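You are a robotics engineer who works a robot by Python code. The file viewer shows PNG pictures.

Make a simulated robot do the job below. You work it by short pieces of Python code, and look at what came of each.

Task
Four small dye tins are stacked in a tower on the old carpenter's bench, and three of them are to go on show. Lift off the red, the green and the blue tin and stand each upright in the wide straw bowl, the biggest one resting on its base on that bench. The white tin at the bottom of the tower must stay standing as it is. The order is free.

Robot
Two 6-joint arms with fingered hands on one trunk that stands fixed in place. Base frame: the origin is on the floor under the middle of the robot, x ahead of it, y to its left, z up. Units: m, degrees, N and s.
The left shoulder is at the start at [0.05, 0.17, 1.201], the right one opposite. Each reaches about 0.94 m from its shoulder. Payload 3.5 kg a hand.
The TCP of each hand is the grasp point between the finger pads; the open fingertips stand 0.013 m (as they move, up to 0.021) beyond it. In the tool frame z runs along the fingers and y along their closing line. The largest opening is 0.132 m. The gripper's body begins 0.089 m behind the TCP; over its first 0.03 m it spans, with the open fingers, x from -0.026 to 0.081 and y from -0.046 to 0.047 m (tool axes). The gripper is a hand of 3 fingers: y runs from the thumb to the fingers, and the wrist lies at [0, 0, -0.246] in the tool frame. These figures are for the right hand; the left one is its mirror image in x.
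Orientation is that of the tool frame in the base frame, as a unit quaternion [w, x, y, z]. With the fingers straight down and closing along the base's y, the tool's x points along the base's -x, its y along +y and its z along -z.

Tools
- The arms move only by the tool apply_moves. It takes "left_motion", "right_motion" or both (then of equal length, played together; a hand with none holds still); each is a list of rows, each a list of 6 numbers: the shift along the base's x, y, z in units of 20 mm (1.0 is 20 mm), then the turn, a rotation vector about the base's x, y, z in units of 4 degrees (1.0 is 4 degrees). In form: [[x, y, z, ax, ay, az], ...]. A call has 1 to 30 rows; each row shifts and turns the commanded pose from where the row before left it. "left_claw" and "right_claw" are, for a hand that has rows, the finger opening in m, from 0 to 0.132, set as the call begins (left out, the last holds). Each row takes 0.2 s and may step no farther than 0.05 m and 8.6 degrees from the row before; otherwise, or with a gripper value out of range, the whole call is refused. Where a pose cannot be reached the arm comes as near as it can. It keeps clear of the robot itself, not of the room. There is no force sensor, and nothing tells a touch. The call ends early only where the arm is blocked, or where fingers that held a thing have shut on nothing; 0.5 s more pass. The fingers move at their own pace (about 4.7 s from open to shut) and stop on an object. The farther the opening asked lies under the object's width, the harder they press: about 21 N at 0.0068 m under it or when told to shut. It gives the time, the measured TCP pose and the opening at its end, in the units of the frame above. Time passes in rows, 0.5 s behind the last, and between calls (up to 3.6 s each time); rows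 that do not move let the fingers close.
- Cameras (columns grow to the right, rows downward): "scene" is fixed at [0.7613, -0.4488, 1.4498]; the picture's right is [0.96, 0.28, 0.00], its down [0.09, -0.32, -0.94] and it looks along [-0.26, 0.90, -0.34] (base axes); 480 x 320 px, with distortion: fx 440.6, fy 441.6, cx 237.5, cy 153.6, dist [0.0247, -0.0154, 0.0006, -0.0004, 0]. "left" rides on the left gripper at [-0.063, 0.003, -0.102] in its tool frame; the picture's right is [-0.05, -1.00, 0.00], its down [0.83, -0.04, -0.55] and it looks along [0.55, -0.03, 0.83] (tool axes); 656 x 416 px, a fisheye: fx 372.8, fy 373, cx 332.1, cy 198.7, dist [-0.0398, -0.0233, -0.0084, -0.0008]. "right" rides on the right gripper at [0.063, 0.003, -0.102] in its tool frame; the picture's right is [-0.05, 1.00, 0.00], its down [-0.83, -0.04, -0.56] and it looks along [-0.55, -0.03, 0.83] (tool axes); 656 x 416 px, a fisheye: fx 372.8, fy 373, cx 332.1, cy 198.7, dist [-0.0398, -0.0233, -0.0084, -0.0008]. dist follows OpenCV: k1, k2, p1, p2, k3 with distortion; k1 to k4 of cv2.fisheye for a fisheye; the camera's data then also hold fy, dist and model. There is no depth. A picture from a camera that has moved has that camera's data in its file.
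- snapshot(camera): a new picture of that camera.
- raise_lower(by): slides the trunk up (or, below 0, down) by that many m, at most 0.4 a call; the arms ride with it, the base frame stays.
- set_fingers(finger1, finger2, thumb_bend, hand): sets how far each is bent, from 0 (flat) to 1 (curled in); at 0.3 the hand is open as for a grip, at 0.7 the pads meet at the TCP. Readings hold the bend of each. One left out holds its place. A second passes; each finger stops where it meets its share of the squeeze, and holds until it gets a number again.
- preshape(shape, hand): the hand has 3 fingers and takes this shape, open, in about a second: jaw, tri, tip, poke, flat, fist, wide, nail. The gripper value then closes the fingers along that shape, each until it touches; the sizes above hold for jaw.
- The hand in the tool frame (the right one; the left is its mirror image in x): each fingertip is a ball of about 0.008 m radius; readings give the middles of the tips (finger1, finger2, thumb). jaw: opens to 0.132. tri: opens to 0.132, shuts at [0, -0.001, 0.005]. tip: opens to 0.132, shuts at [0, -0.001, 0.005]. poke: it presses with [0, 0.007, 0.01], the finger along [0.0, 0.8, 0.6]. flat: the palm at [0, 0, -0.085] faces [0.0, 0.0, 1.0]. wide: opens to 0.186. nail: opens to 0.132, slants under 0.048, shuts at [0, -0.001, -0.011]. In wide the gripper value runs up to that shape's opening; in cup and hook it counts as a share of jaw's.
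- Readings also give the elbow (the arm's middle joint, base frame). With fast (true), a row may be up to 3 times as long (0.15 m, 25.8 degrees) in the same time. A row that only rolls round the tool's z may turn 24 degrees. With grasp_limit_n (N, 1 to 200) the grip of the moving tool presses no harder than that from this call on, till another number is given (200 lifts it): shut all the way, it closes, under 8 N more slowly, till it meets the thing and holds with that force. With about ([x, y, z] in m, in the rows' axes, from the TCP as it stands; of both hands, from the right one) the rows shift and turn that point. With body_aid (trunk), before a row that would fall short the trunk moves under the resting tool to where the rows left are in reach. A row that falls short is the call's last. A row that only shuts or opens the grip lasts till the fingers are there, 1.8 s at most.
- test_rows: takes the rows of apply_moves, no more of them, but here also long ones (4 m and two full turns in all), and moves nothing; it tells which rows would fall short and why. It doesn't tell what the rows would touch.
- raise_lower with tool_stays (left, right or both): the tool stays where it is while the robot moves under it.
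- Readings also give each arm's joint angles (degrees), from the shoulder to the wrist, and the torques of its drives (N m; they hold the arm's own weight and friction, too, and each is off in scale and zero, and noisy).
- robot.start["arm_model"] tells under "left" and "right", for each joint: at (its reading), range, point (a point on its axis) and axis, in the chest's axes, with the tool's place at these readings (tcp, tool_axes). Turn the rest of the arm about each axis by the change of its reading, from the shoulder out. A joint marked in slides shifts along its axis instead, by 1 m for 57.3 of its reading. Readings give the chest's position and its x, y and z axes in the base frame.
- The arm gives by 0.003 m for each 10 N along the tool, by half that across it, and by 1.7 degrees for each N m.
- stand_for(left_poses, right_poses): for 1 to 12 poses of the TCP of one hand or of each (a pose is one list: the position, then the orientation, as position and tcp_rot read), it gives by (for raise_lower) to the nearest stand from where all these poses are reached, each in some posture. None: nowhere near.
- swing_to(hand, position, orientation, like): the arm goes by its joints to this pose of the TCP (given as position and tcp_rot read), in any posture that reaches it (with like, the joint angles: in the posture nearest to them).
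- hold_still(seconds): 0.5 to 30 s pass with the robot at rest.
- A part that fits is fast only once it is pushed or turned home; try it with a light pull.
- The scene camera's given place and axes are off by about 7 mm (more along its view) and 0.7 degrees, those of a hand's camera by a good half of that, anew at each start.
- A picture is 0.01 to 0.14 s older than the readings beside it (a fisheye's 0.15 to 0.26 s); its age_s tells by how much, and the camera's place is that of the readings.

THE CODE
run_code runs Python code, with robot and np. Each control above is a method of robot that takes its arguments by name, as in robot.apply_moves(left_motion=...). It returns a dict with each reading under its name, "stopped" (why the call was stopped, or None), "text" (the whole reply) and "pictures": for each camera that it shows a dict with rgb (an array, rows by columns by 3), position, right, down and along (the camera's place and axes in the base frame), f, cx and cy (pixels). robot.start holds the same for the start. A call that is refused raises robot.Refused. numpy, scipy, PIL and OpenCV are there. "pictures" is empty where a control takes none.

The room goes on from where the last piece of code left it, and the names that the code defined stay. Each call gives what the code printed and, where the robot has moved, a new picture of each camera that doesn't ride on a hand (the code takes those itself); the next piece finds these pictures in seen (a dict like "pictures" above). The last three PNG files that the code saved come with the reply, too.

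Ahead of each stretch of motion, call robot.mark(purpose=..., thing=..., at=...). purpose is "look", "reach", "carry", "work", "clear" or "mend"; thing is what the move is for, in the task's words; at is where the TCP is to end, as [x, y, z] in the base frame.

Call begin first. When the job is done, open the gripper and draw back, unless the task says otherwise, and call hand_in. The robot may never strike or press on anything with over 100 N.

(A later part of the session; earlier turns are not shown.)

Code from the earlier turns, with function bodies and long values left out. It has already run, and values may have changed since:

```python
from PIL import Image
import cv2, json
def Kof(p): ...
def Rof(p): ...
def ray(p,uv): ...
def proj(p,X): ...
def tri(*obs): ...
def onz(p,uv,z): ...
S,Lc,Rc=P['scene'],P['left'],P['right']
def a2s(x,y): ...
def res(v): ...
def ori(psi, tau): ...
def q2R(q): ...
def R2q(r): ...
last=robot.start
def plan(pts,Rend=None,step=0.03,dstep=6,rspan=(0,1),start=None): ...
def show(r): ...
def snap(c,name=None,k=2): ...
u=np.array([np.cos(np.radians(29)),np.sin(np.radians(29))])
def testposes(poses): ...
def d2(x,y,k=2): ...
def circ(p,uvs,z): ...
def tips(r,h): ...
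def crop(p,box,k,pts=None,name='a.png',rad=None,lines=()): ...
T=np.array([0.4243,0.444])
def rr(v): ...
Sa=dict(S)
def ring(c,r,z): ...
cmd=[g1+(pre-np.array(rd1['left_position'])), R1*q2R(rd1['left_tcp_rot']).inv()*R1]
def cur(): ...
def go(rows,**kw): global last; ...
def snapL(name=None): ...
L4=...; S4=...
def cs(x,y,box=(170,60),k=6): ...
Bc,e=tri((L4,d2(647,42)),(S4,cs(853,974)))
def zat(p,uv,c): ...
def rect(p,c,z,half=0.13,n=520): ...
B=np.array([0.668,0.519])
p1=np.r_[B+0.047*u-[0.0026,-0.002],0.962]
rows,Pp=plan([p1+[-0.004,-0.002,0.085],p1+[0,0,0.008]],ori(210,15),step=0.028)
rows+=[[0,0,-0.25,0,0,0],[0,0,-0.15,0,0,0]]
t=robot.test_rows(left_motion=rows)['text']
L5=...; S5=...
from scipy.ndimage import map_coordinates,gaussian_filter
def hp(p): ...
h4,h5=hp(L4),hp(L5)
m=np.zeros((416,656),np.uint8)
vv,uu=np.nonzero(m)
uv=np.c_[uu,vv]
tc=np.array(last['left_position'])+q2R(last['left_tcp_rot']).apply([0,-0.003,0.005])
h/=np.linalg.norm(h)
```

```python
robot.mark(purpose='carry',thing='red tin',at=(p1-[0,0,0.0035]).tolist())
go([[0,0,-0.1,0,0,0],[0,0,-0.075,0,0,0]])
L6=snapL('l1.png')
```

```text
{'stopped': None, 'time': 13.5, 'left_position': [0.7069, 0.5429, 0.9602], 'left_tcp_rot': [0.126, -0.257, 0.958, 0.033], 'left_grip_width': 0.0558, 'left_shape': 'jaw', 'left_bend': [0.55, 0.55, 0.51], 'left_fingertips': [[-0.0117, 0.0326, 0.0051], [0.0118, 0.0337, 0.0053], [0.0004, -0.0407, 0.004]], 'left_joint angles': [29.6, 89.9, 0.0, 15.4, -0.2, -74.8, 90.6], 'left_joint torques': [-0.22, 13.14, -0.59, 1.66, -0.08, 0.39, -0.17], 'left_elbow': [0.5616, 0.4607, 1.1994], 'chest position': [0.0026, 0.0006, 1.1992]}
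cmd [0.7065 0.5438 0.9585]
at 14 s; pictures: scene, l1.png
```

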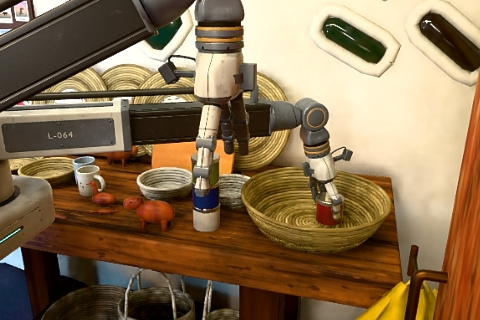

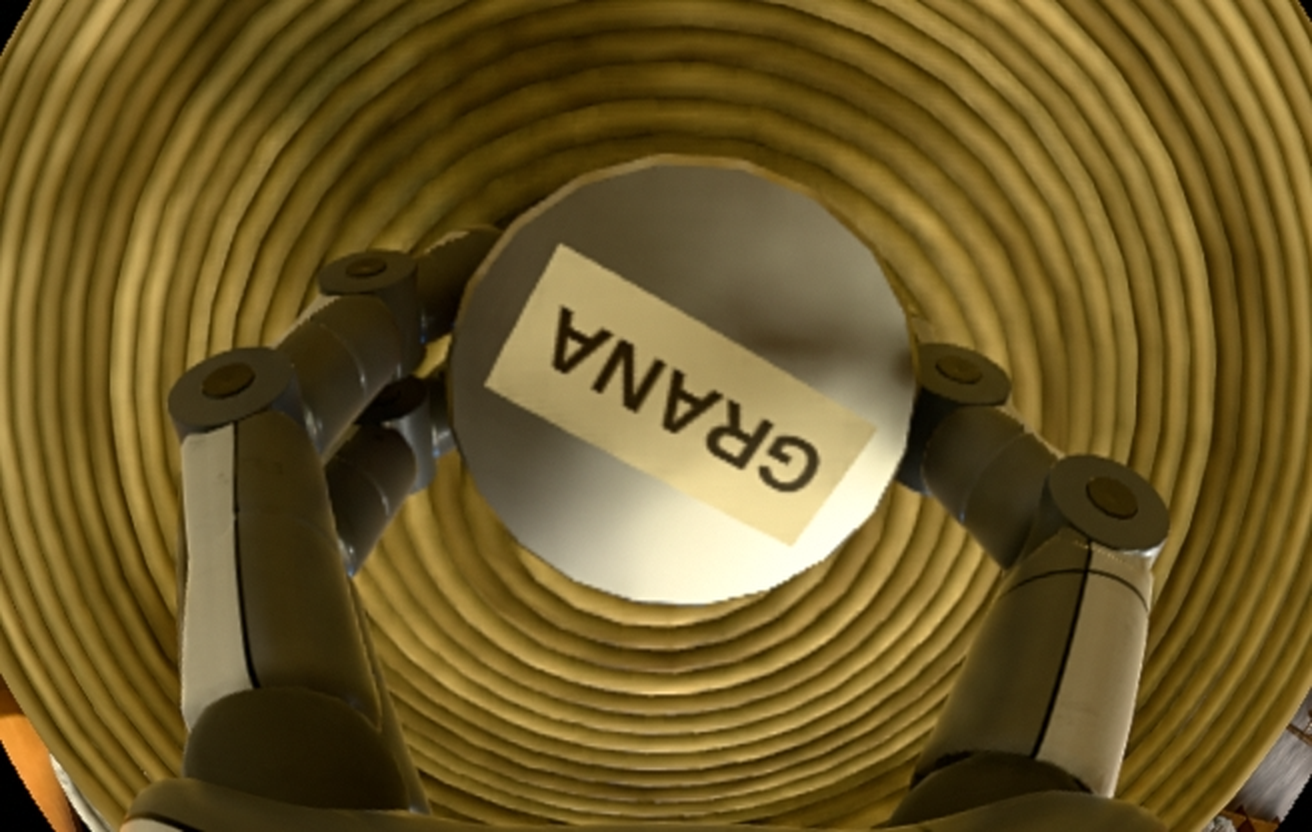

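```python
robot.mark(purpose='carry',thing='red tin',at=(cmd[0]-[0,0,0.003]).tolist())
go([[0,0,-0.09,0,0,0],[0,0,-0.06,0,0,0]])
L7=snapL('l1.png')
```

```text
{'stopped': None, 'time': 14.1, 'left_position': [0.7059, 0.5424, 0.9591], 'left_tcp_rot': [0.127, -0.257, 0.958, 0.034], 'left_grip_width': 0.0558, 'left_shape': 'jaw', 'left_bend': [0.55, 0.55, 0.51], 'left_fingertips': [[-0.0118, 0.0319, 0.005], [0.0118, 0.0337, 0.0053], [0.0004, -0.0407, 0.004]], 'left_joint angles': [29.6, 89.8, 0.0, 15.5, -0.2, -74.7, 90.6], 'left_joint torques': [0.18, 10.95, -0.71, 2.22, -0.19, 0.27, -0.18], 'left_elbow': [0.5638, 0.4642, 1.1958], 'chest position': [0.0023, 0.0002, 1.1992]}
cmd [0.7065 0.5438 0.9555]
at 14 s; pictures: scene, l1.png
```

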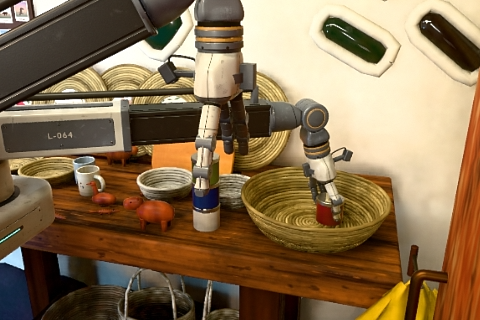

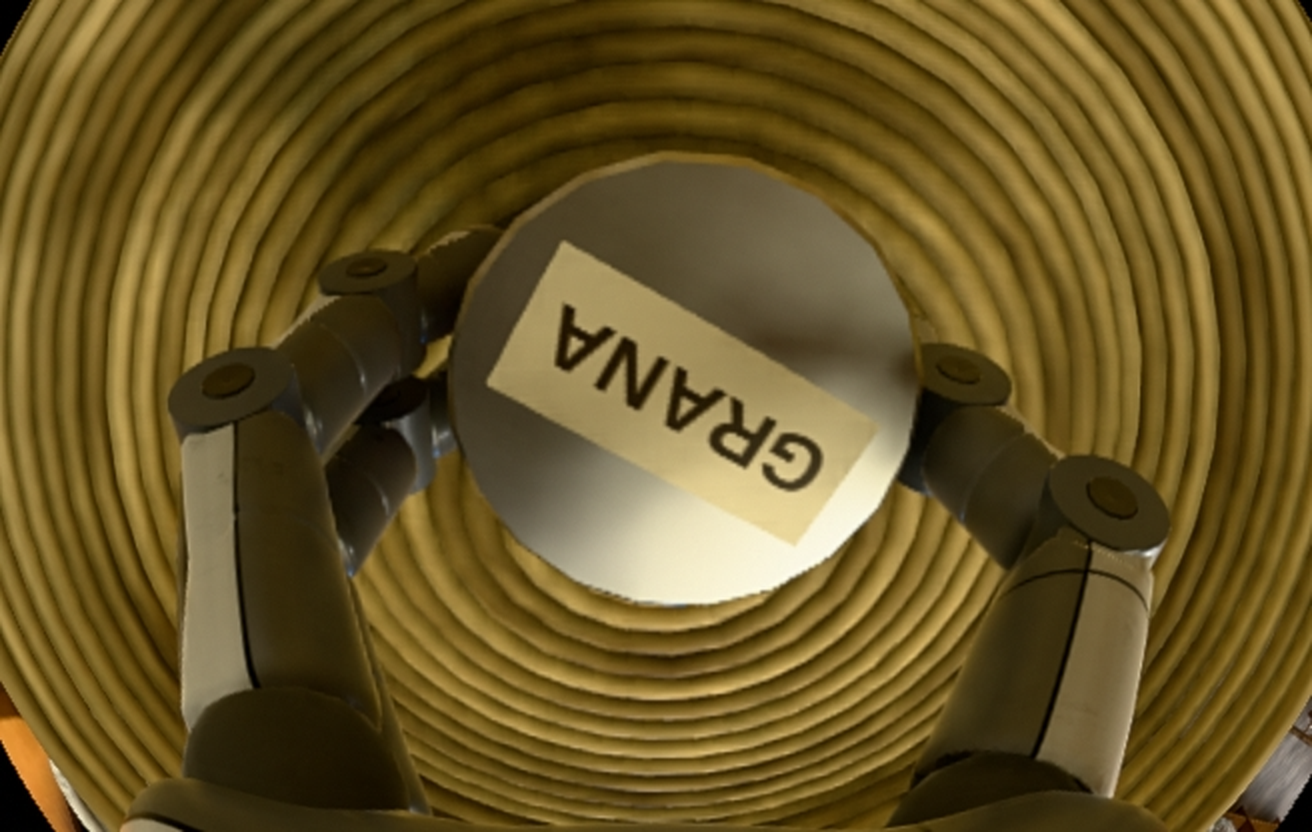

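```python
T=np.array([0.4245,0.4435])
R2=ori(222,5)
g2=np.r_[T,1.0715]+R2.apply([0,0.002,0]);pre2=g2-R2.apply([0,0,0.075])
p0=cmd[0].copy();up=p0+np.array([-0.010,-0.006,0.06])
rows,Pp=plan([up,up+[-0.015,-0.008,0.06],np.r_[0.55,0.48,1.16],pre2],R2,step=0.032,rspan=(0.2,1));print(Pp)
t=robot.test_rows(left_motion=rows)['text'];print(t)
if 'every row' in t:
    robot.mark(purpose='clear',thing='red tin',at=p0.tolist())
    go([[0]*6],left_claw=0.095)
    if last['left_grip_width']>0.08:
        robot.mark(purpose='reach',thing='green tin',at=g2.tolist())
        go(rows)
    L8=snapL('l1.png');S8=snap('scene');rd8=last
    crop(S8,(170,60,400,260),6,name='a.png')
    crop(L8,(150,0,520,300),3,name='b.png',lines=[ring(T,0.0325,1.099)])
```

```text
[[0.7065 0.5438 0.9555]
 [0.7045 0.5426 0.9672]
 [0.7004 0.5402 0.9905]
 [0.6948 0.537  1.0196]
 [0.6882 0.5334 1.0483]
 [0.6727 0.5268 1.0726]
 [0.6517 0.5186 1.0921]
 [0.6289 0.5099 1.109 ]
 [0.6049 0.5008 1.1241]
 [0.5789 0.4916 1.1353]
 [0.5517 0.4824 1.1428]
 [0.5237 0.4732 1.1472]
 [0.4954 0.4642 1.1493]
 [0.467  0.4554 1.1495]
 [0.4426 0.4479 1.1483]
 [0.4264 0.443  1.147 ]
 [0.4183 0.4406 1.1462]]
every row is in reach
left fingertips at the last pose, as now bent (base frame): [[0.406, 0.472, 1.144], [0.388, 0.457, 1.141], [0.445, 0.411, 1.143]]
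{'stopped': None, 'time': 15.9, 'left_position': [0.706, 0.5445, 0.9561], 'left_tcp_rot': [0.126, -0.257, 0.958, 0.033], 'left_grip_width': 0.0908, 'left_shape': 'jaw', 'left_bend': [0.41, 0.42, 0.43], 'left_fingertips': [[-0.0118, 0.0549, 0.0049], [0.0117, 0.0544, 0.0052], [0.0001, -0.0557, 0.0037]], 'left_joint angles': [29.6, 89.6, 0.0, 15.5, -0.2, -74.5, 90.6], 'left_joint torques': [-0.22, 13.06, -0.54, 1.71, -0.05, 0.33, -0.23], 'left_elbow': [0.5635, 0.4616, 1.1985], 'chest position': [0.0025, 0.0005, 1.1992]}
cmd [0.7065 0.5438 0.9555]
{'stopped': None, 'time': 20.0, 'left_position': [0.4176, 0.4406, 1.1478], 'left_tcp_rot': [0.039, -0.359, 0.932, 0.016], 'left_grip_width': 0.0908, 'left_shape': 'jaw', 'left_bend': [0.41, 0.42, 0.43], 'left_fingertips': [[-0.0118, 0.0549, 0.0049], [0.0117, 0.0544, 0.0052], [0.0001, -0.0557, 0.0037]], 'left_joint angles': [36.0, 114.2, 0.0, 3.2, -0.6, -109.2, 95.8], 'left_joint torques': [-0.63, 7.84, -0.68, 8.95, -0.13, 0.27, -0.14], 'left_elbow': [0.3254, 0.3689, 1.3518], 'chest position': [0.0021, 0.0004, 1.1992]}
cmd [0.4183 0.4406 1.1462]
at 20 s; pictures: scene, l1.png, a.png, b.png
```

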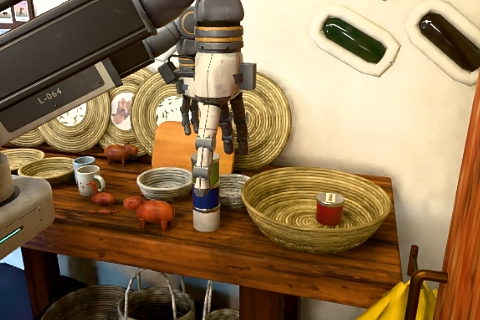

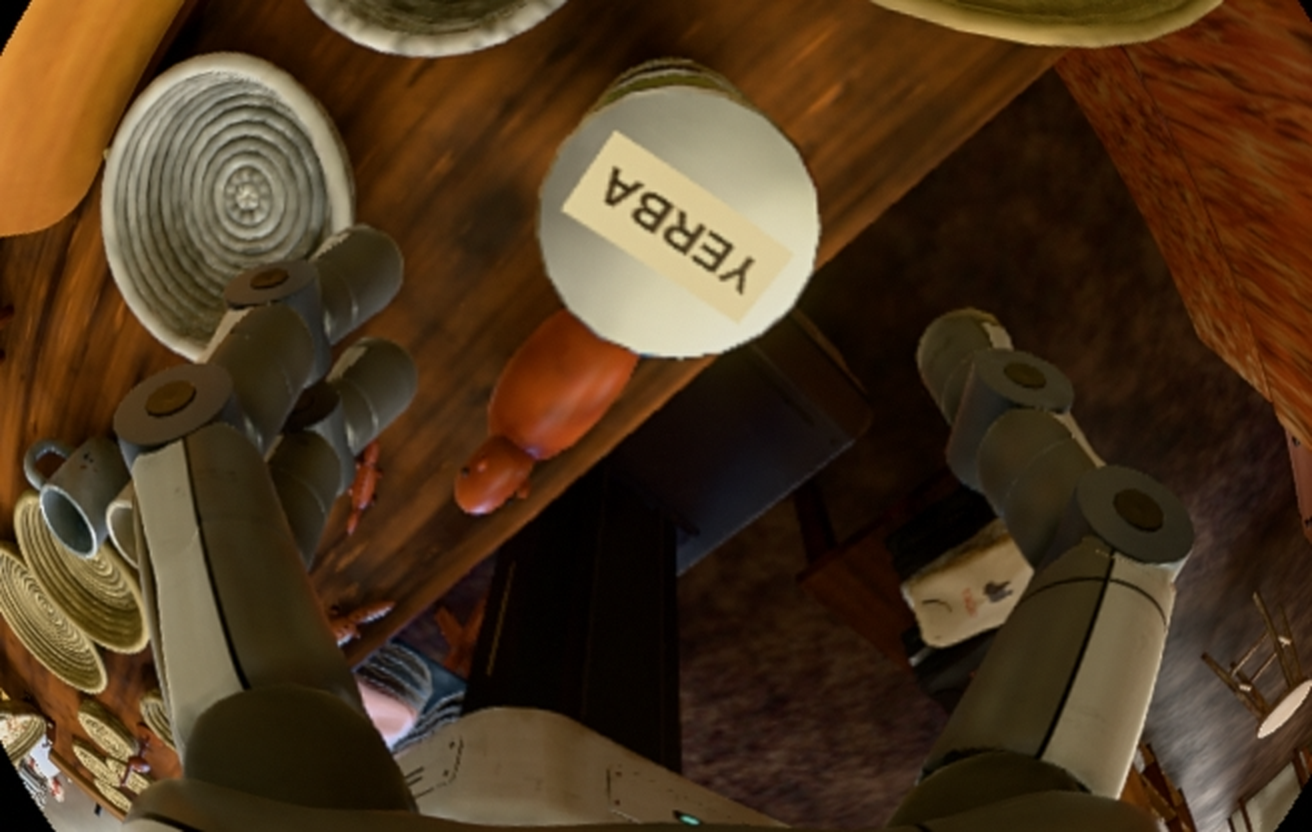

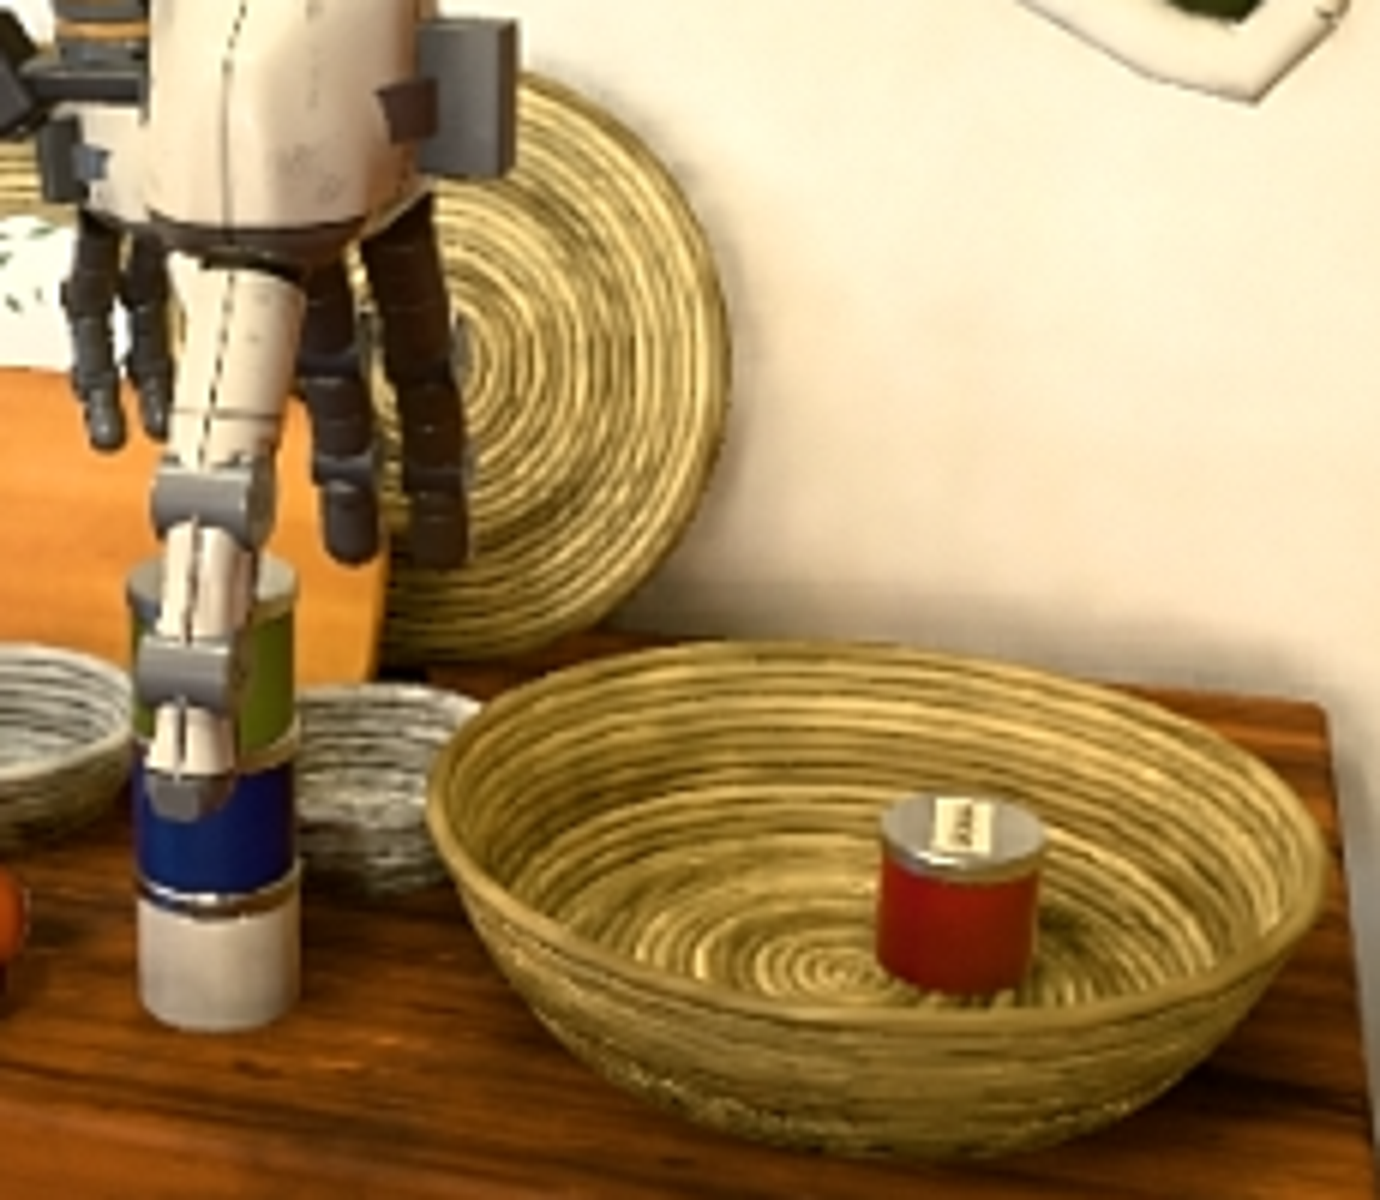

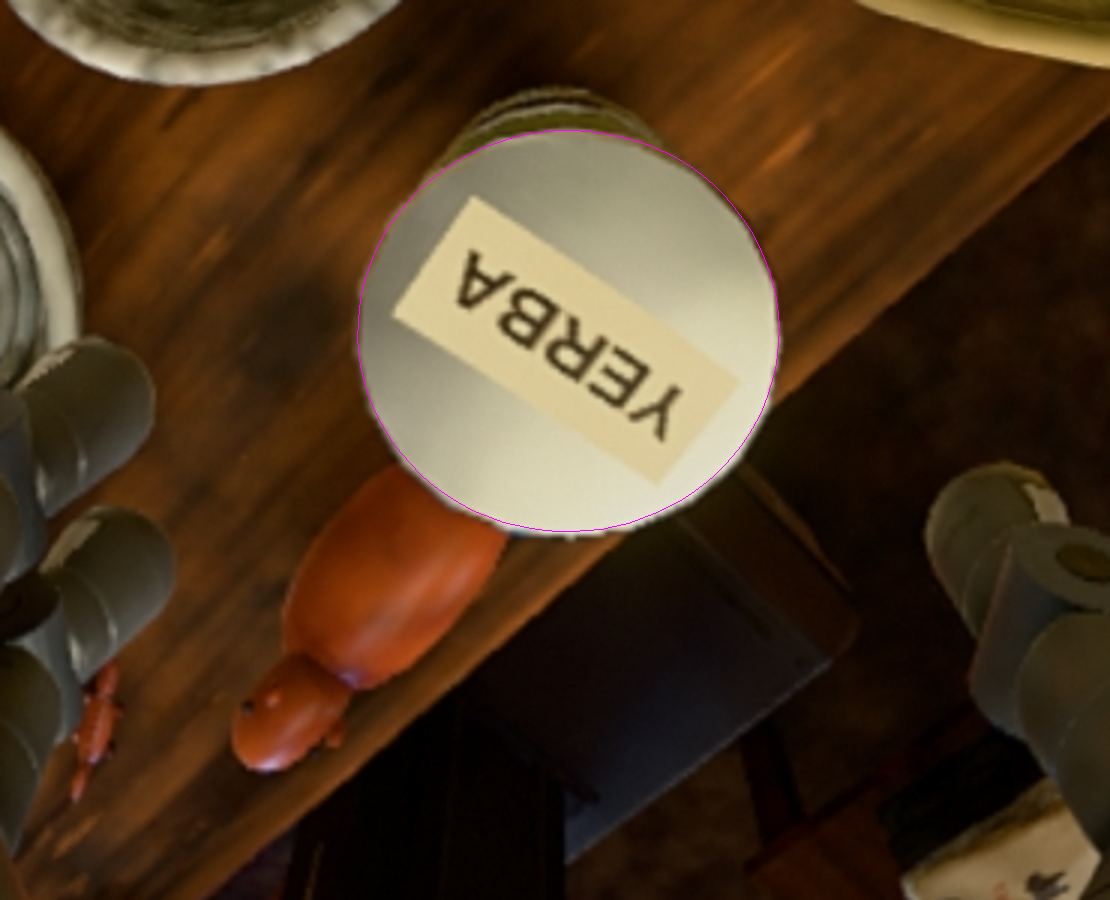

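```python
rows,_=plan([g2],R2,step=0.022)
robot.mark(purpose='reach',thing='green tin',at=g2.tolist())
go(rows)
if not last['stopped']:
    go([[0]*6],left_claw=0.0,grasp_limit_n=15)
L9=snapL('l1.png');S9=snap('scene');crop(S9,(160,90,260,240),6,name='a.png')
```

```text
{'stopped': None, 'time': 21.6, 'left_position': [0.4226, 0.4459, 1.0738], 'left_tcp_rot': [0.039, -0.359, 0.932, 0.016], 'left_grip_width': 0.0908, 'left_shape': 'jaw', 'left_bend': [0.41, 0.42, 0.43], 'left_fingertips': [[-0.0118, 0.0549, 0.0049], [0.0117, 0.0544, 0.0052], [0.0001, -0.0557, 0.0037]], 'left_joint angles': [36.0, 105.2, 0.0, 2.1, -0.6, -100.1, 95.9], 'left_joint torques': [0.25, 8.45, -0.62, 6.41, -0.08, 0.22, -0.18], 'left_elbow': [0.3319, 0.3743, 1.2943], 'chest position': [0.0022, 0.0004, 1.1992]}
cmd [0.4232 0.445  1.0715]
{'stopped': None, 'time': 24.0, 'left_position': [0.4225, 0.4459, 1.0739], 'left_tcp_rot': [0.039, -0.359, 0.932, 0.016], 'left_grip_width': 0.0555, 'left_shape': 'jaw', 'left_bend': [0.54, 0.55, 0.52], 'left_fingertips': [[-0.0122, 0.0337, 0.0055], [0.0121, 0.0346, 0.0046], [0.0, -0.0385, 0.0042]], 'left_joint angles': [36.1, 105.2, 0.0, 2.1, -0.6, -100.1, 95.9], 'left_joint torques': [-0.41, 8.29, -0.32, 6.57, -0.11, 0.19, -0.19], 'left_elbow': [0.3319, 0.3743, 1.2943], 'chest position': [0.0022, 0.0004, 1.1991]}
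cmd [0.4232 0.445  1.0715]
at 24 s; pictures: scene, l1.png, a.png
```

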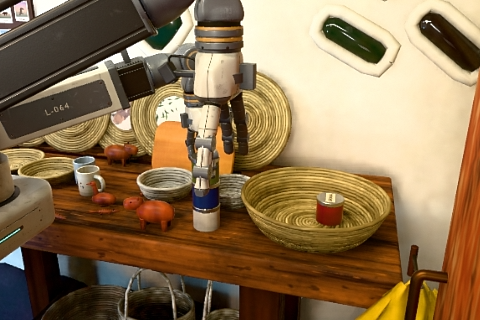

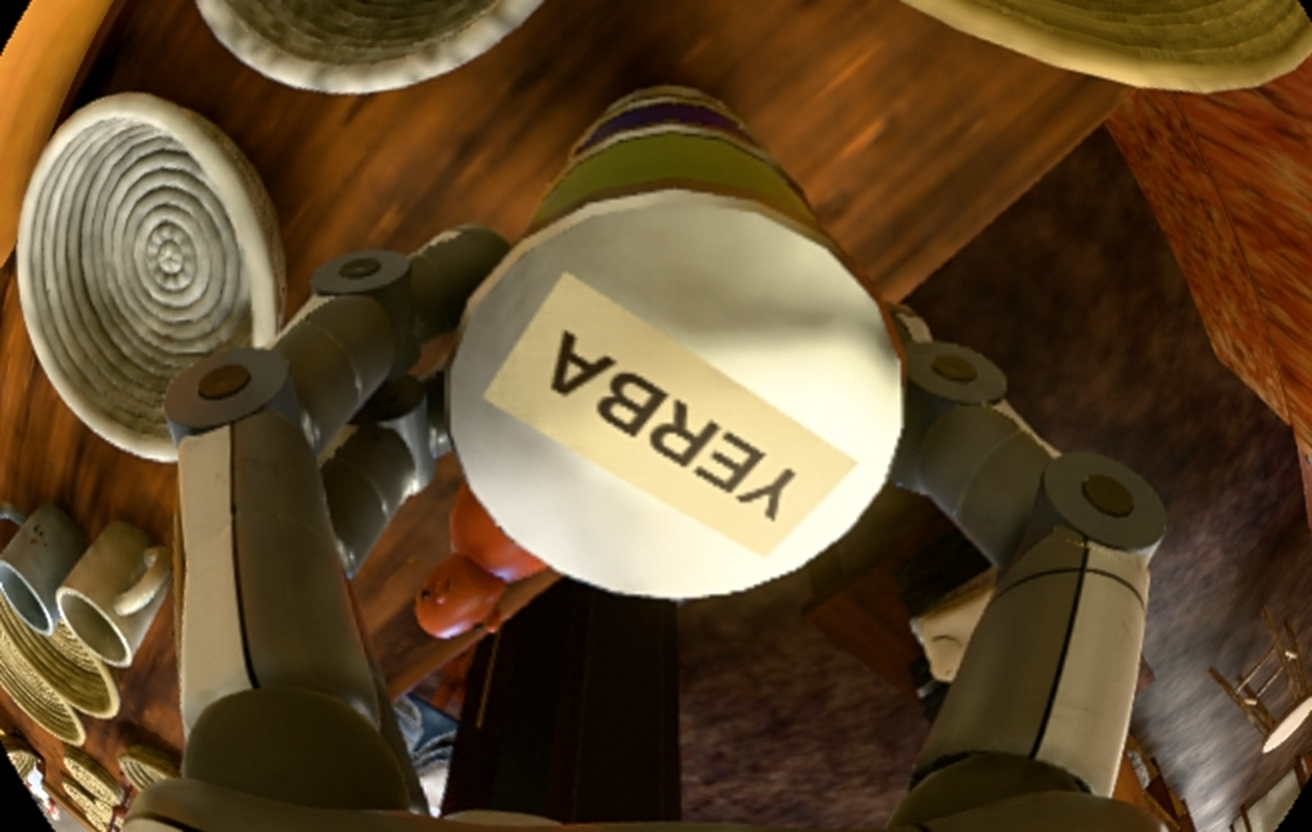

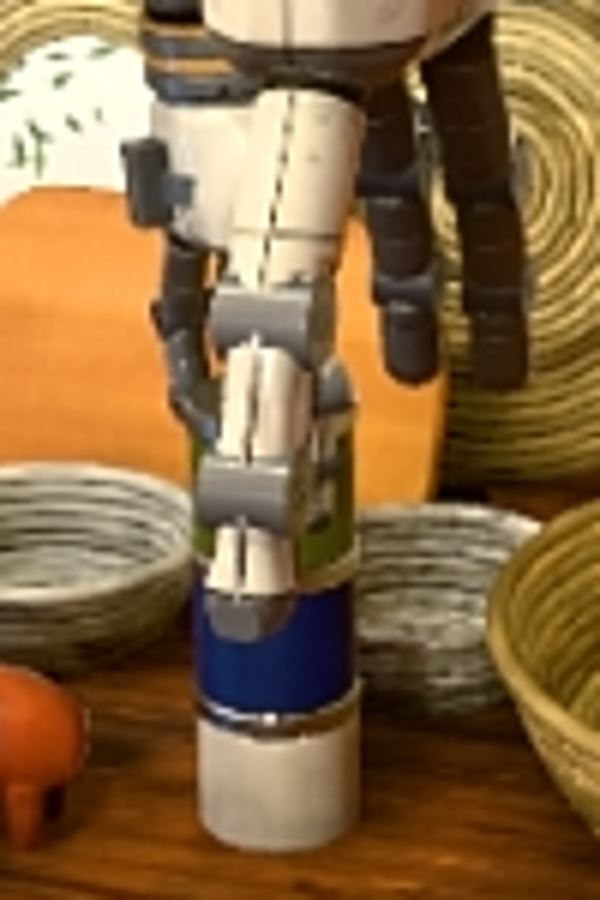

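```python
R2p=ori(238,5)
p2=np.r_[B+[0,-0.051],0.956]+R2p.apply([0,0.002,0])
rows,Pp=plan([g2+[0,0,0.014],g2+[0,0,0.045],np.r_[p2[:2],1.105],np.r_[p2[:2],1.0],p2+[0,0,0.006]],R2p,step=0.028,rspan=(0.12,0.8));print(Pp)
rows+=[[0,0,-0.18,0,0,0],[0,0,-0.12,0,0,0]]
t=robot.test_rows(left_motion=rows)['text'];print(t)
if 'every row' in t:
    robot.mark(purpose='carry',thing='green tin',at=p2.tolist())
    go(rows)
    L10=snapL('l1.png');S10=snap('scene')
    crop(S10,(170,60,400,260),5,name='a.png')
```

```text
[[0.4232 0.445  1.0715]
 [0.4232 0.445  1.0821]
 [0.4237 0.445  1.103 ]
 [0.4483 0.4475 1.1107]
 [0.4745 0.4501 1.1122]
 [0.5007 0.4527 1.1122]
 [0.527  0.4553 1.1115]
 [0.5532 0.4579 1.1103]
 [0.5793 0.4604 1.1079]
 [0.6052 0.463  1.1034]
 [0.6303 0.4655 1.0958]
 [0.6527 0.4677 1.0824]
 [0.6656 0.469  1.0599]
 [0.6663 0.4691 1.0336]
 [0.6663 0.4691 1.0072]
 [0.6663 0.4691 0.9846]
 [0.6663 0.4691 0.9695]
 [0.6663 0.4691 0.962 ]]
every row is in reach
left fingertips at the last pose, as now bent (base frame): [[0.644, 0.497, 0.954], [0.631, 0.477, 0.951], [0.7, 0.449, 0.953]]
{'stopped': None, 'time': 28.0, 'left_position': [0.666, 0.469, 0.9603], 'left_tcp_rot': [0.039, -0.485, 0.873, 0.021], 'left_grip_width': 0.0555, 'left_shape': 'jaw', 'left_bend': [0.55, 0.55, 0.52], 'left_fingertips': [[-0.0122, 0.0337, 0.0055], [0.0118, 0.0329, 0.0044], [0.0, -0.0385, 0.0042]], 'left_joint angles': [24.9, 90.6, 0.0, 14.1, -2.8, -86.3, 123.4], 'left_joint torques': [-1.03, 9.11, -0.6, 1.43, 0.12, 0.03, -0.21], 'left_elbow': [0.5646, 0.4067, 1.2076], 'chest position': [0.0013, 0.0011, 1.2009]}
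cmd [0.6663 0.4691 0.956 ]
at 28 s; pictures: scene, l1.png, a.png
```

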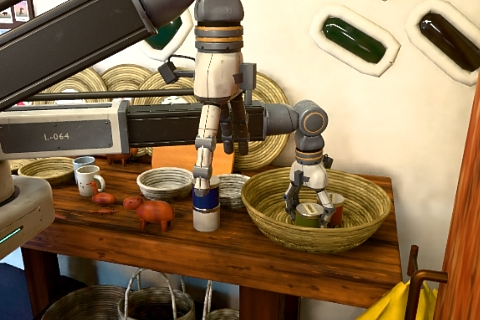

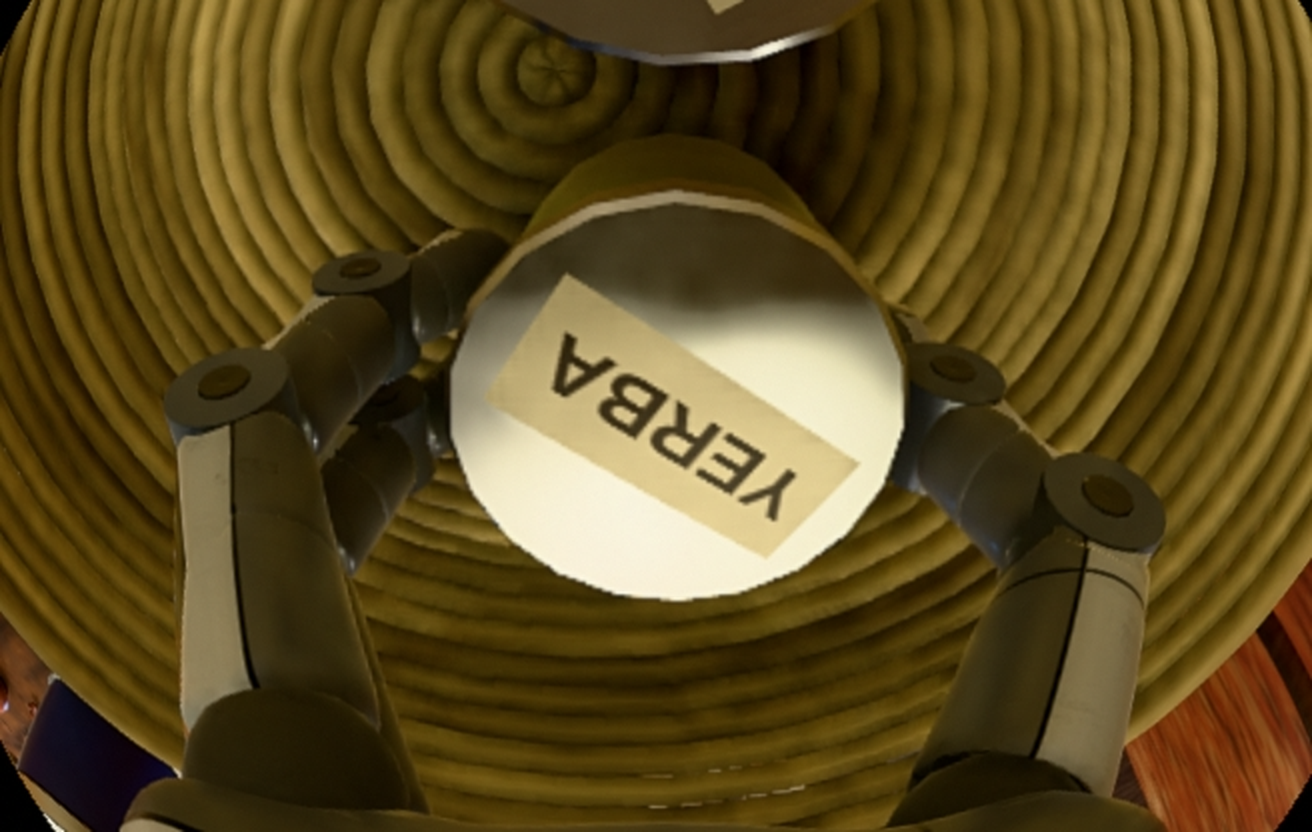

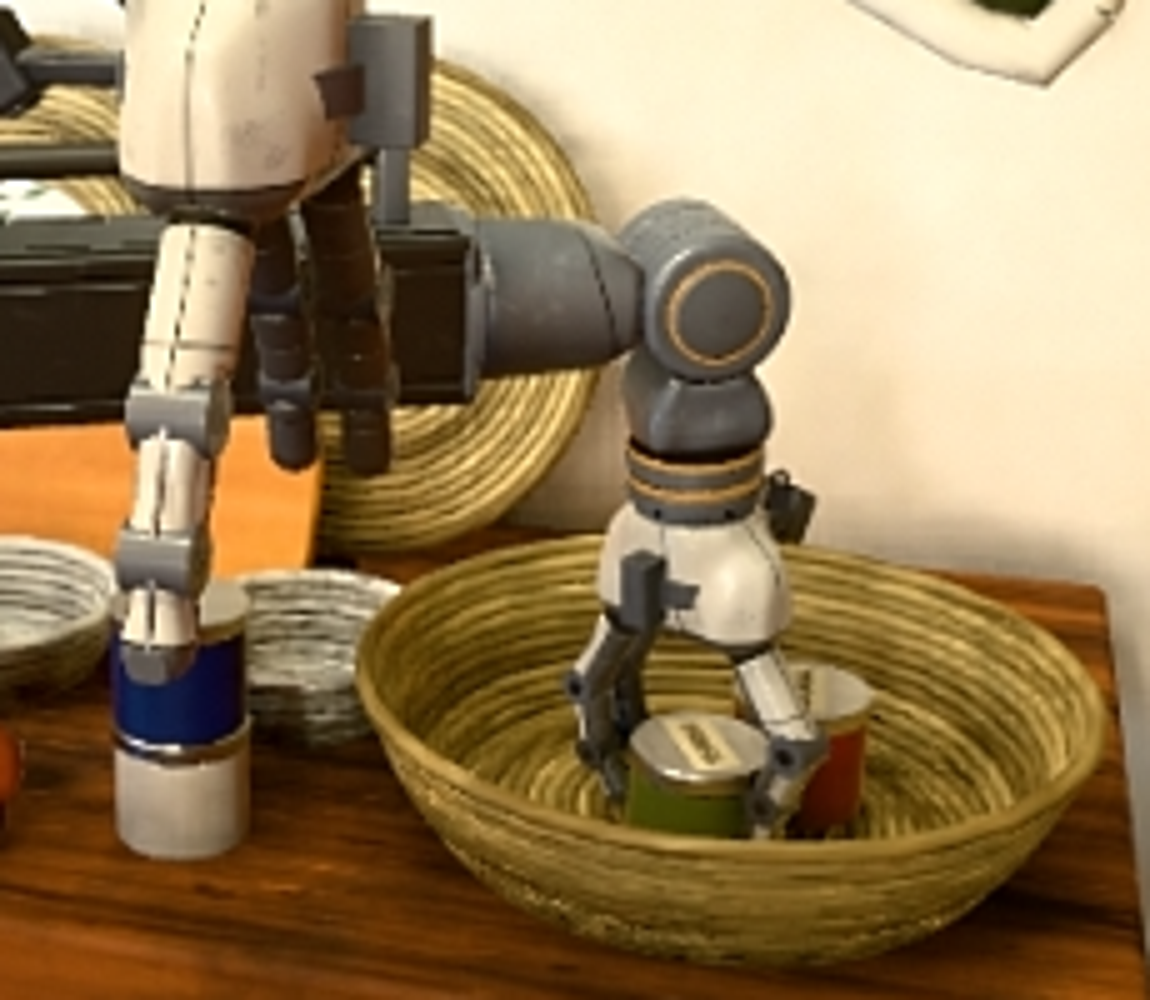

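```python
R3=ori(195,0);R3p=ori(152,0)
g3=np.r_[T,1.012]+R3.apply([0,0.002,0]);pre3=g3+[0,0,0.07]
p3=np.r_[B+0.051*np.array([np.cos(np.radians(148)),np.sin(np.radians(148))]),0.9565]+R3p.apply([0,0.002,0])
p0=cmd[0].copy();up=p0+np.array([-0.002,-0.004,0.05])
rows,Pp=plan([up,up+[-0.003,-0.004,0.08],np.r_[0.52,0.455,1.09],pre3],R3,step=0.03,rspan=(0.2,1));print(Pp)
t=robot.test_rows(left_motion=rows)['text'];print(t)
print(testposes([(up,R2p),(pre3,R3),(g3,R3),(pre3,R3),(np.r_[p3[:2],1.07],R3p),(p3,R3p)]))
if 'every row' in t:
    robot.mark(purpose='clear',thing='green tin',at=p0.tolist())
    go([[0]*6],left_claw=0.095)
    if last['left_grip_width']>0.08:
        robot.mark(purpose='reach',thing='blue tin',at=g3.tolist())
        go(rows)
    L11=snapL();S11=snap('scene')
    crop(S11,(170,60,400,260),5,name='a.png')
    crop(L11,(150,0,520,300),3,name='b.png',lines=[ring(T,0.0325,1.040)])
```

```text
[[0.6663 0.4691 0.956 ]
 [0.6658 0.4681 0.9677]
 [0.6649 0.4664 0.9912]
 [0.6638 0.4645 1.0205]
 [0.6625 0.4629 1.0498]
 [0.6477 0.4611 1.0741]
 [0.6205 0.4594 1.0849]
 [0.5914 0.4581 1.088 ]
 [0.562  0.4566 1.0884]
 [0.5326 0.4547 1.0881]
 [0.5033 0.4526 1.0871]
 [0.4741 0.4501 1.0856]
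 [0.449  0.4479 1.0839]
 [0.4323 0.4463 1.0827]
 [0.424  0.4454 1.082 ]]
every row is in reach
left fingertips at the last pose, as now bent (base frame): [[0.427, 0.481, 1.078], [0.404, 0.474, 1.078], [0.434, 0.408, 1.079]]
left hand would fall short: row 5 (row 5: joint 3 at its end (1 is at the shoulder); short by 0.004 m and 1.0 degrees; another posture of the arm reaches the last pose; with body_aid the robot looks for a place from which the rows are in reach)
left fingertips at the last pose, as now bent (base frame): [[0.652, 0.572, 0.953], [0.631, 0.582, 0.953], [0.608, 0.513, 0.954]]
{'stopped': None, 'time': 29.6, 'left_position': [0.6662, 0.4683, 0.957], 'left_tcp_rot': [0.037, -0.486, 0.873, 0.02], 'left_grip_width': 0.0928, 'left_shape': 'jaw', 'left_bend': [0.41, 0.41, 0.42], 'left_fingertips': [[-0.0116, 0.0546, 0.0048], [0.0116, 0.0548, 0.0053], [-0.0003, -0.056, 0.0042]], 'left_joint angles': [24.9, 90.3, 0.0, 14.1, -2.7, -86.1, 123.4], 'left_joint torques': [-0.2, 12.21, -0.7, 1.82, -0.11, 0.13, -0.18], 'left_elbow': [0.5643, 0.4089, 1.2065], 'chest position': [0.0018, 0.0014, 1.2007]}
cmd [0.6663 0.4691 0.956 ]
{'stopped': None, 'time': 32.8, 'left_position': [0.4243, 0.4457, 1.0832], 'left_tcp_rot': [0.0, -0.132, 0.991, 0.001], 'left_grip_width': 0.0929, 'left_shape': 'jaw', 'left_bend': [0.41, 0.41, 0.42], 'left_fingertips': [[-0.0116, 0.0546, 0.0048], [0.0116, 0.0548, 0.0053], [-0.0003, -0.056, 0.0042]], 'left_joint angles': [36.4, 105.8, 0.0, 3.5, 0.0, -105.7, 68.8], 'left_joint torques': [-0.08, 8.38, -0.48, 6.71, -0.15, -0.03, -0.16], 'left_elbow': [0.3461, 0.3913, 1.3008], 'chest position': [0.0014, 0.0014, 1.2008]}
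cmd [0.424  0.4454 1.082 ]
at 33 s; pictures: scene, a.png, b.png
```

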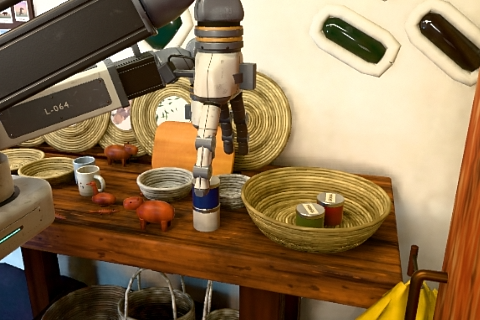

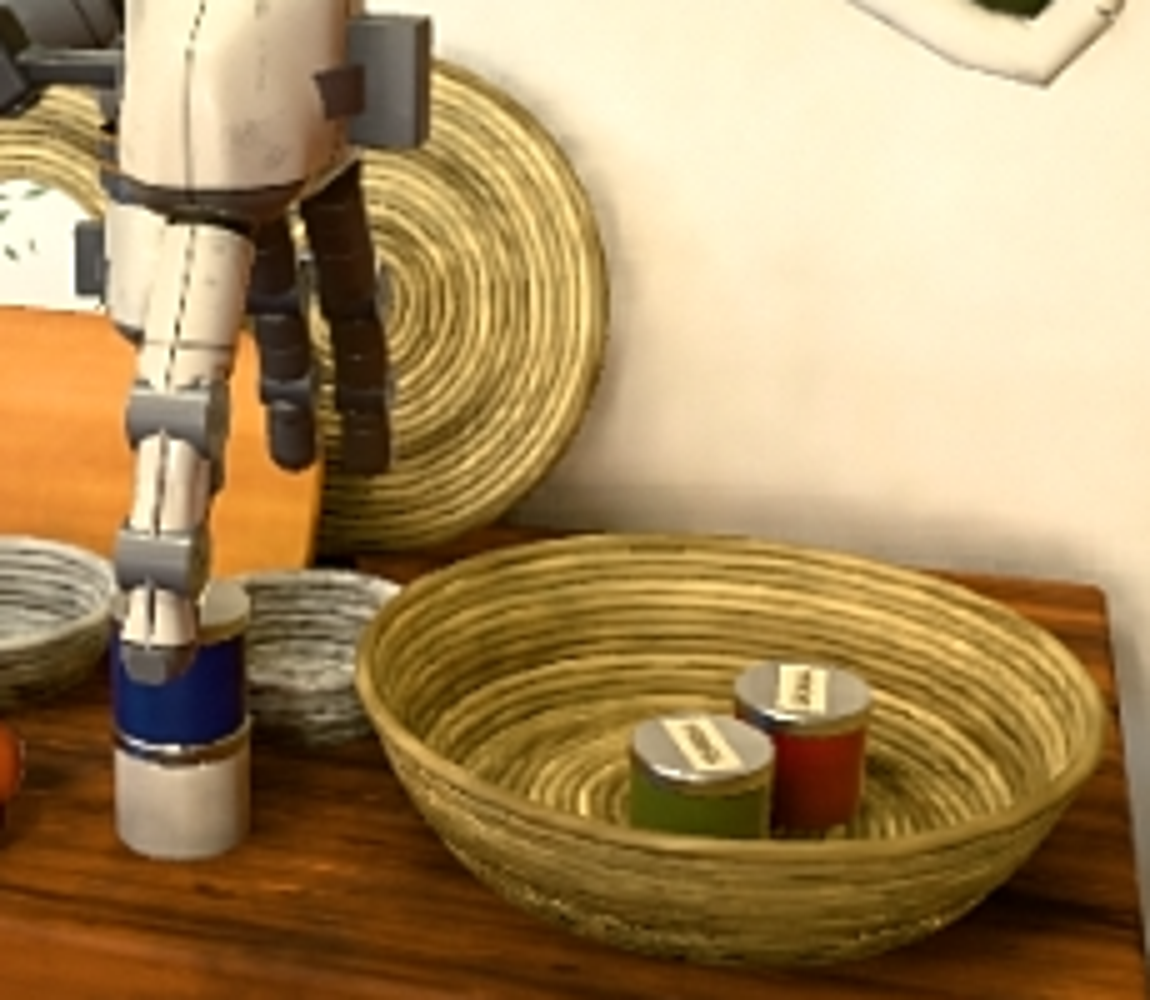

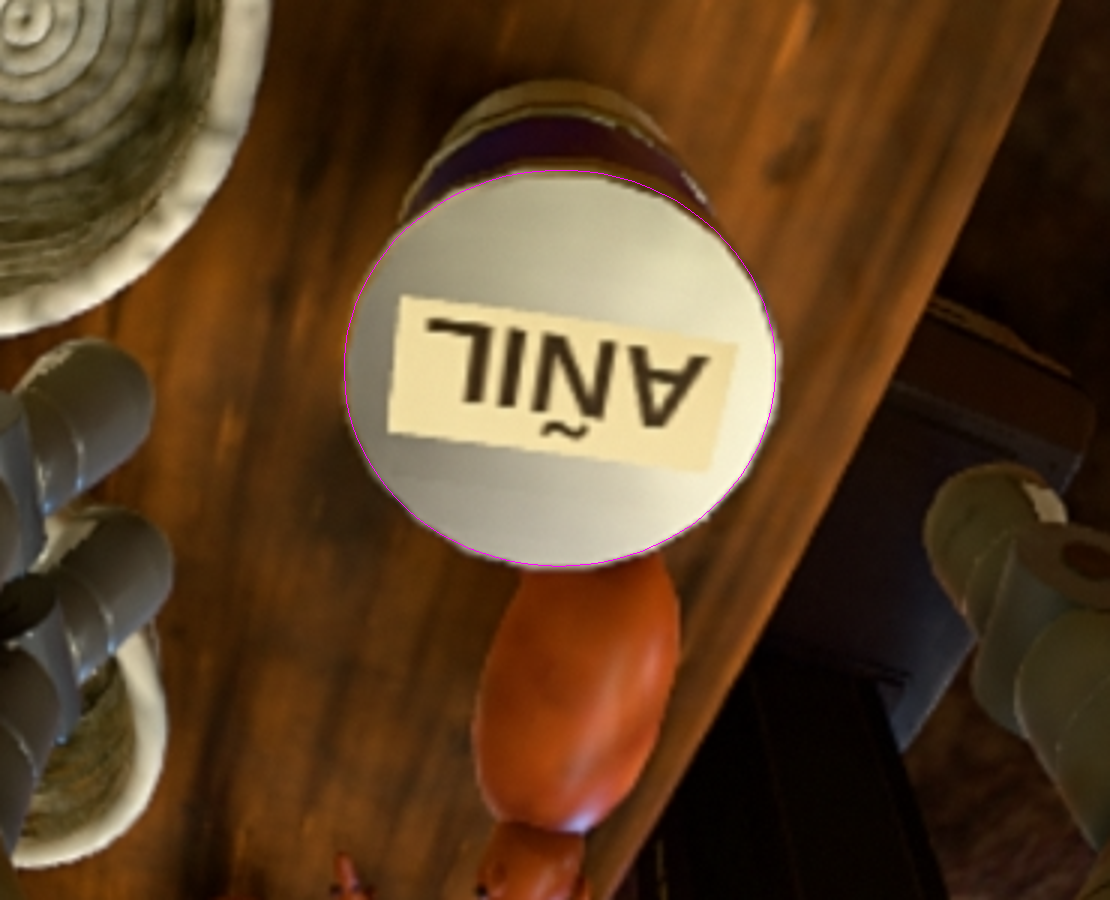

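```python
R3=ori(195,7);R3p=ori(154,7)
g3=np.r_[T+[-0.0005,-0.0003],1.012]+R3.apply([0,0.002,0])
t=testposes([(g3,R3),(pre3,R3),(np.r_[p3[:2],1.08],R3p),(p3,R3p)]);print(t)
if 'every row' in t:
    rows,_=plan([g3],R3,step=0.022,rspan=(0,0.7))
    robot.mark(purpose='reach',thing='blue tin',at=g3.tolist())
    go(rows)
    if not last['stopped']:
        go([[0]*6],left_claw=0.0,grasp_limit_n=15)
    L12=snapL('l1.png');S12=snap('scene');crop(S12,(160,110,260,240),6,name='a.png')
```

```text
every row is in reach
left fingertips at the last pose, as now bent (base frame): [[0.661, 0.592, 0.954], [0.639, 0.602, 0.951], [0.602, 0.497, 0.954]]
{'stopped': None, 'time': 34.2, 'left_position': [0.4229, 0.4443, 1.0132], 'left_tcp_rot': [0.059, -0.131, 0.99, 0.008], 'left_grip_width': 0.0929, 'left_shape': 'jaw', 'left_bend': [0.41, 0.41, 0.42], 'left_fingertips': [[-0.0116, 0.0546, 0.0048], [0.0116, 0.0548, 0.0053], [-0.0003, -0.056, 0.0042]], 'left_joint angles': [37.7, 97.7, 0.0, 1.1, 2.6, -91.2, 67.6], 'left_joint torques': [0.51, 8.17, -0.29, 4.2, -0.03, 0.29, -0.21], 'left_elbow': [0.3172, 0.3733, 1.2467], 'chest position': [0.0015, 0.0014, 1.2008]}
cmd [0.4235 0.4451 1.012 ]
{'stopped': None, 'time': 36.8, 'left_position': [0.4226, 0.4446, 1.0132], 'left_tcp_rot': [0.059, -0.131, 0.99, 0.009], 'left_grip_width': 0.0556, 'left_shape': 'jaw', 'left_bend': [0.54, 0.54, 0.52], 'left_fingertips': [[-0.0115, 0.0342, 0.0044], [0.0114, 0.0344, 0.0047], [0.0007, -0.0387, 0.004]], 'left_joint angles': [37.8, 97.7, 0.0, 1.1, 2.6, -91.2, 67.6], 'left_joint torques': [-0.35, 8.76, -0.58, 4.13, 0.02, 0.19, -0.12], 'left_elbow': [0.3172, 0.3733, 1.2467], 'chest position': [0.0014, 0.0014, 1.2008]}
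cmd [0.4235 0.4451 1.012 ]
at 37 s; pictures: scene, l1.png, a.png
```

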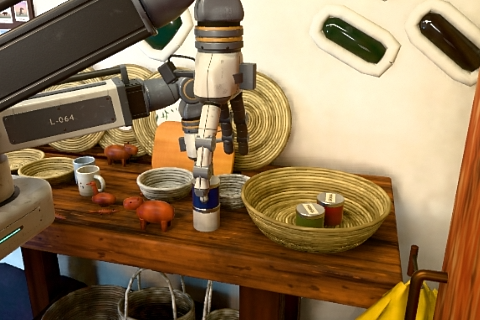

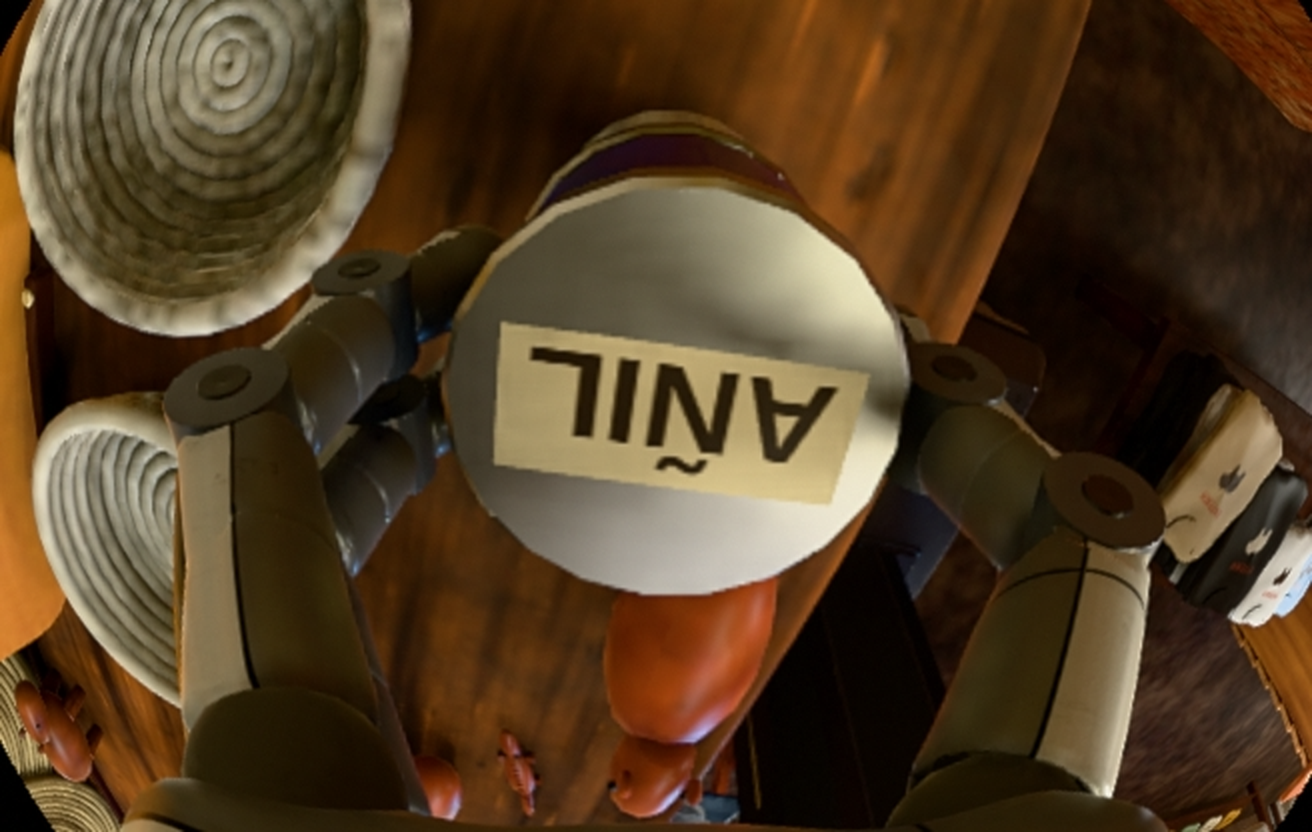

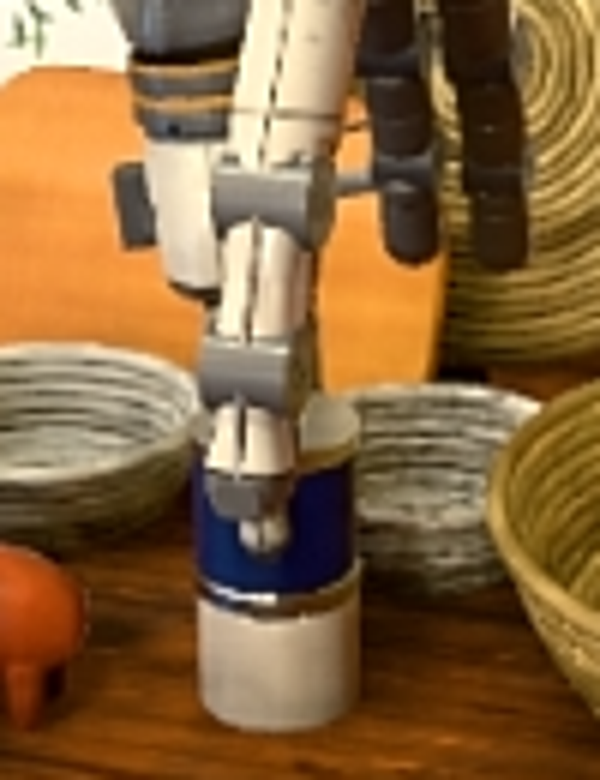

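```python
p3[2]=0.956
rows,Pp=plan([g3+[0,0,0.03],g3+[0,0,0.078],np.r_[p3[:2],1.09],np.r_[p3[:2],1.0],p3+[0,0,0.006]],R3p,step=0.028,rspan=(0.12,0.8));print(Pp)
rows+=[[0,0,-0.18,0,0,0],[0,0,-0.12,0,0,0]]
t=robot.test_rows(left_motion=rows)['text'];print(t)
if 'every row' in t:
    robot.mark(purpose='carry',thing='blue tin',at=p3.tolist())
    go(rows)
    L13=snapL('l1.png');S13=snap('scene')
    crop(S13,(170,60,400,260),5,name='a.png')
```

```text
[[0.4235 0.4451 1.012 ]
 [0.4235 0.4451 1.0225]
 [0.4235 0.4451 1.0435]
 [0.4241 0.4455 1.0697]
 [0.4437 0.4554 1.0827]
 [0.4667 0.4671 1.0871]
 [0.4901 0.4789 1.0891]
 [0.5135 0.4908 1.0899]
 [0.5369 0.5027 1.0898]
 [0.5602 0.5146 1.0883]
 [0.5834 0.5263 1.0844]
 [0.6056 0.5376 1.0762]
 [0.6228 0.5463 1.059 ]
 [0.6257 0.5478 1.0333]
 [0.6257 0.5478 1.007 ]
 [0.6257 0.5478 0.9845]
 [0.6257 0.5478 0.9695]
 [0.6257 0.5478 0.962 ]]
every row is in reach
left fingertips at the last pose, as now bent (base frame): [[0.652, 0.573, 0.954], [0.63, 0.583, 0.951], [0.609, 0.512, 0.953]]
{'stopped': None, 'time': 41.0, 'left_position': [0.6269, 0.5473, 0.9602], 'left_tcp_rot': [0.061, 0.223, 0.973, -0.014], 'left_grip_width': 0.0557, 'left_shape': 'jaw', 'left_bend': [0.54, 0.55, 0.52], 'left_fingertips': [[-0.0115, 0.0342, 0.0044], [0.0114, 0.0344, 0.0047], [0.0007, -0.0387, 0.004]], 'left_joint angles': [35.5, 90.5, 0.0, 14.4, 6.3, -86.9, 28.5], 'left_joint torques': [0.46, 9.97, -0.66, 1.55, 0.02, -0.09, -0.16], 'left_elbow': [0.5139, 0.5005, 1.2087], 'chest position': [0.0014, 0.0013, 1.2009]}
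cmd [0.6257 0.5478 0.956 ]
at 41 s; pictures: scene, l1.png, a.png
```

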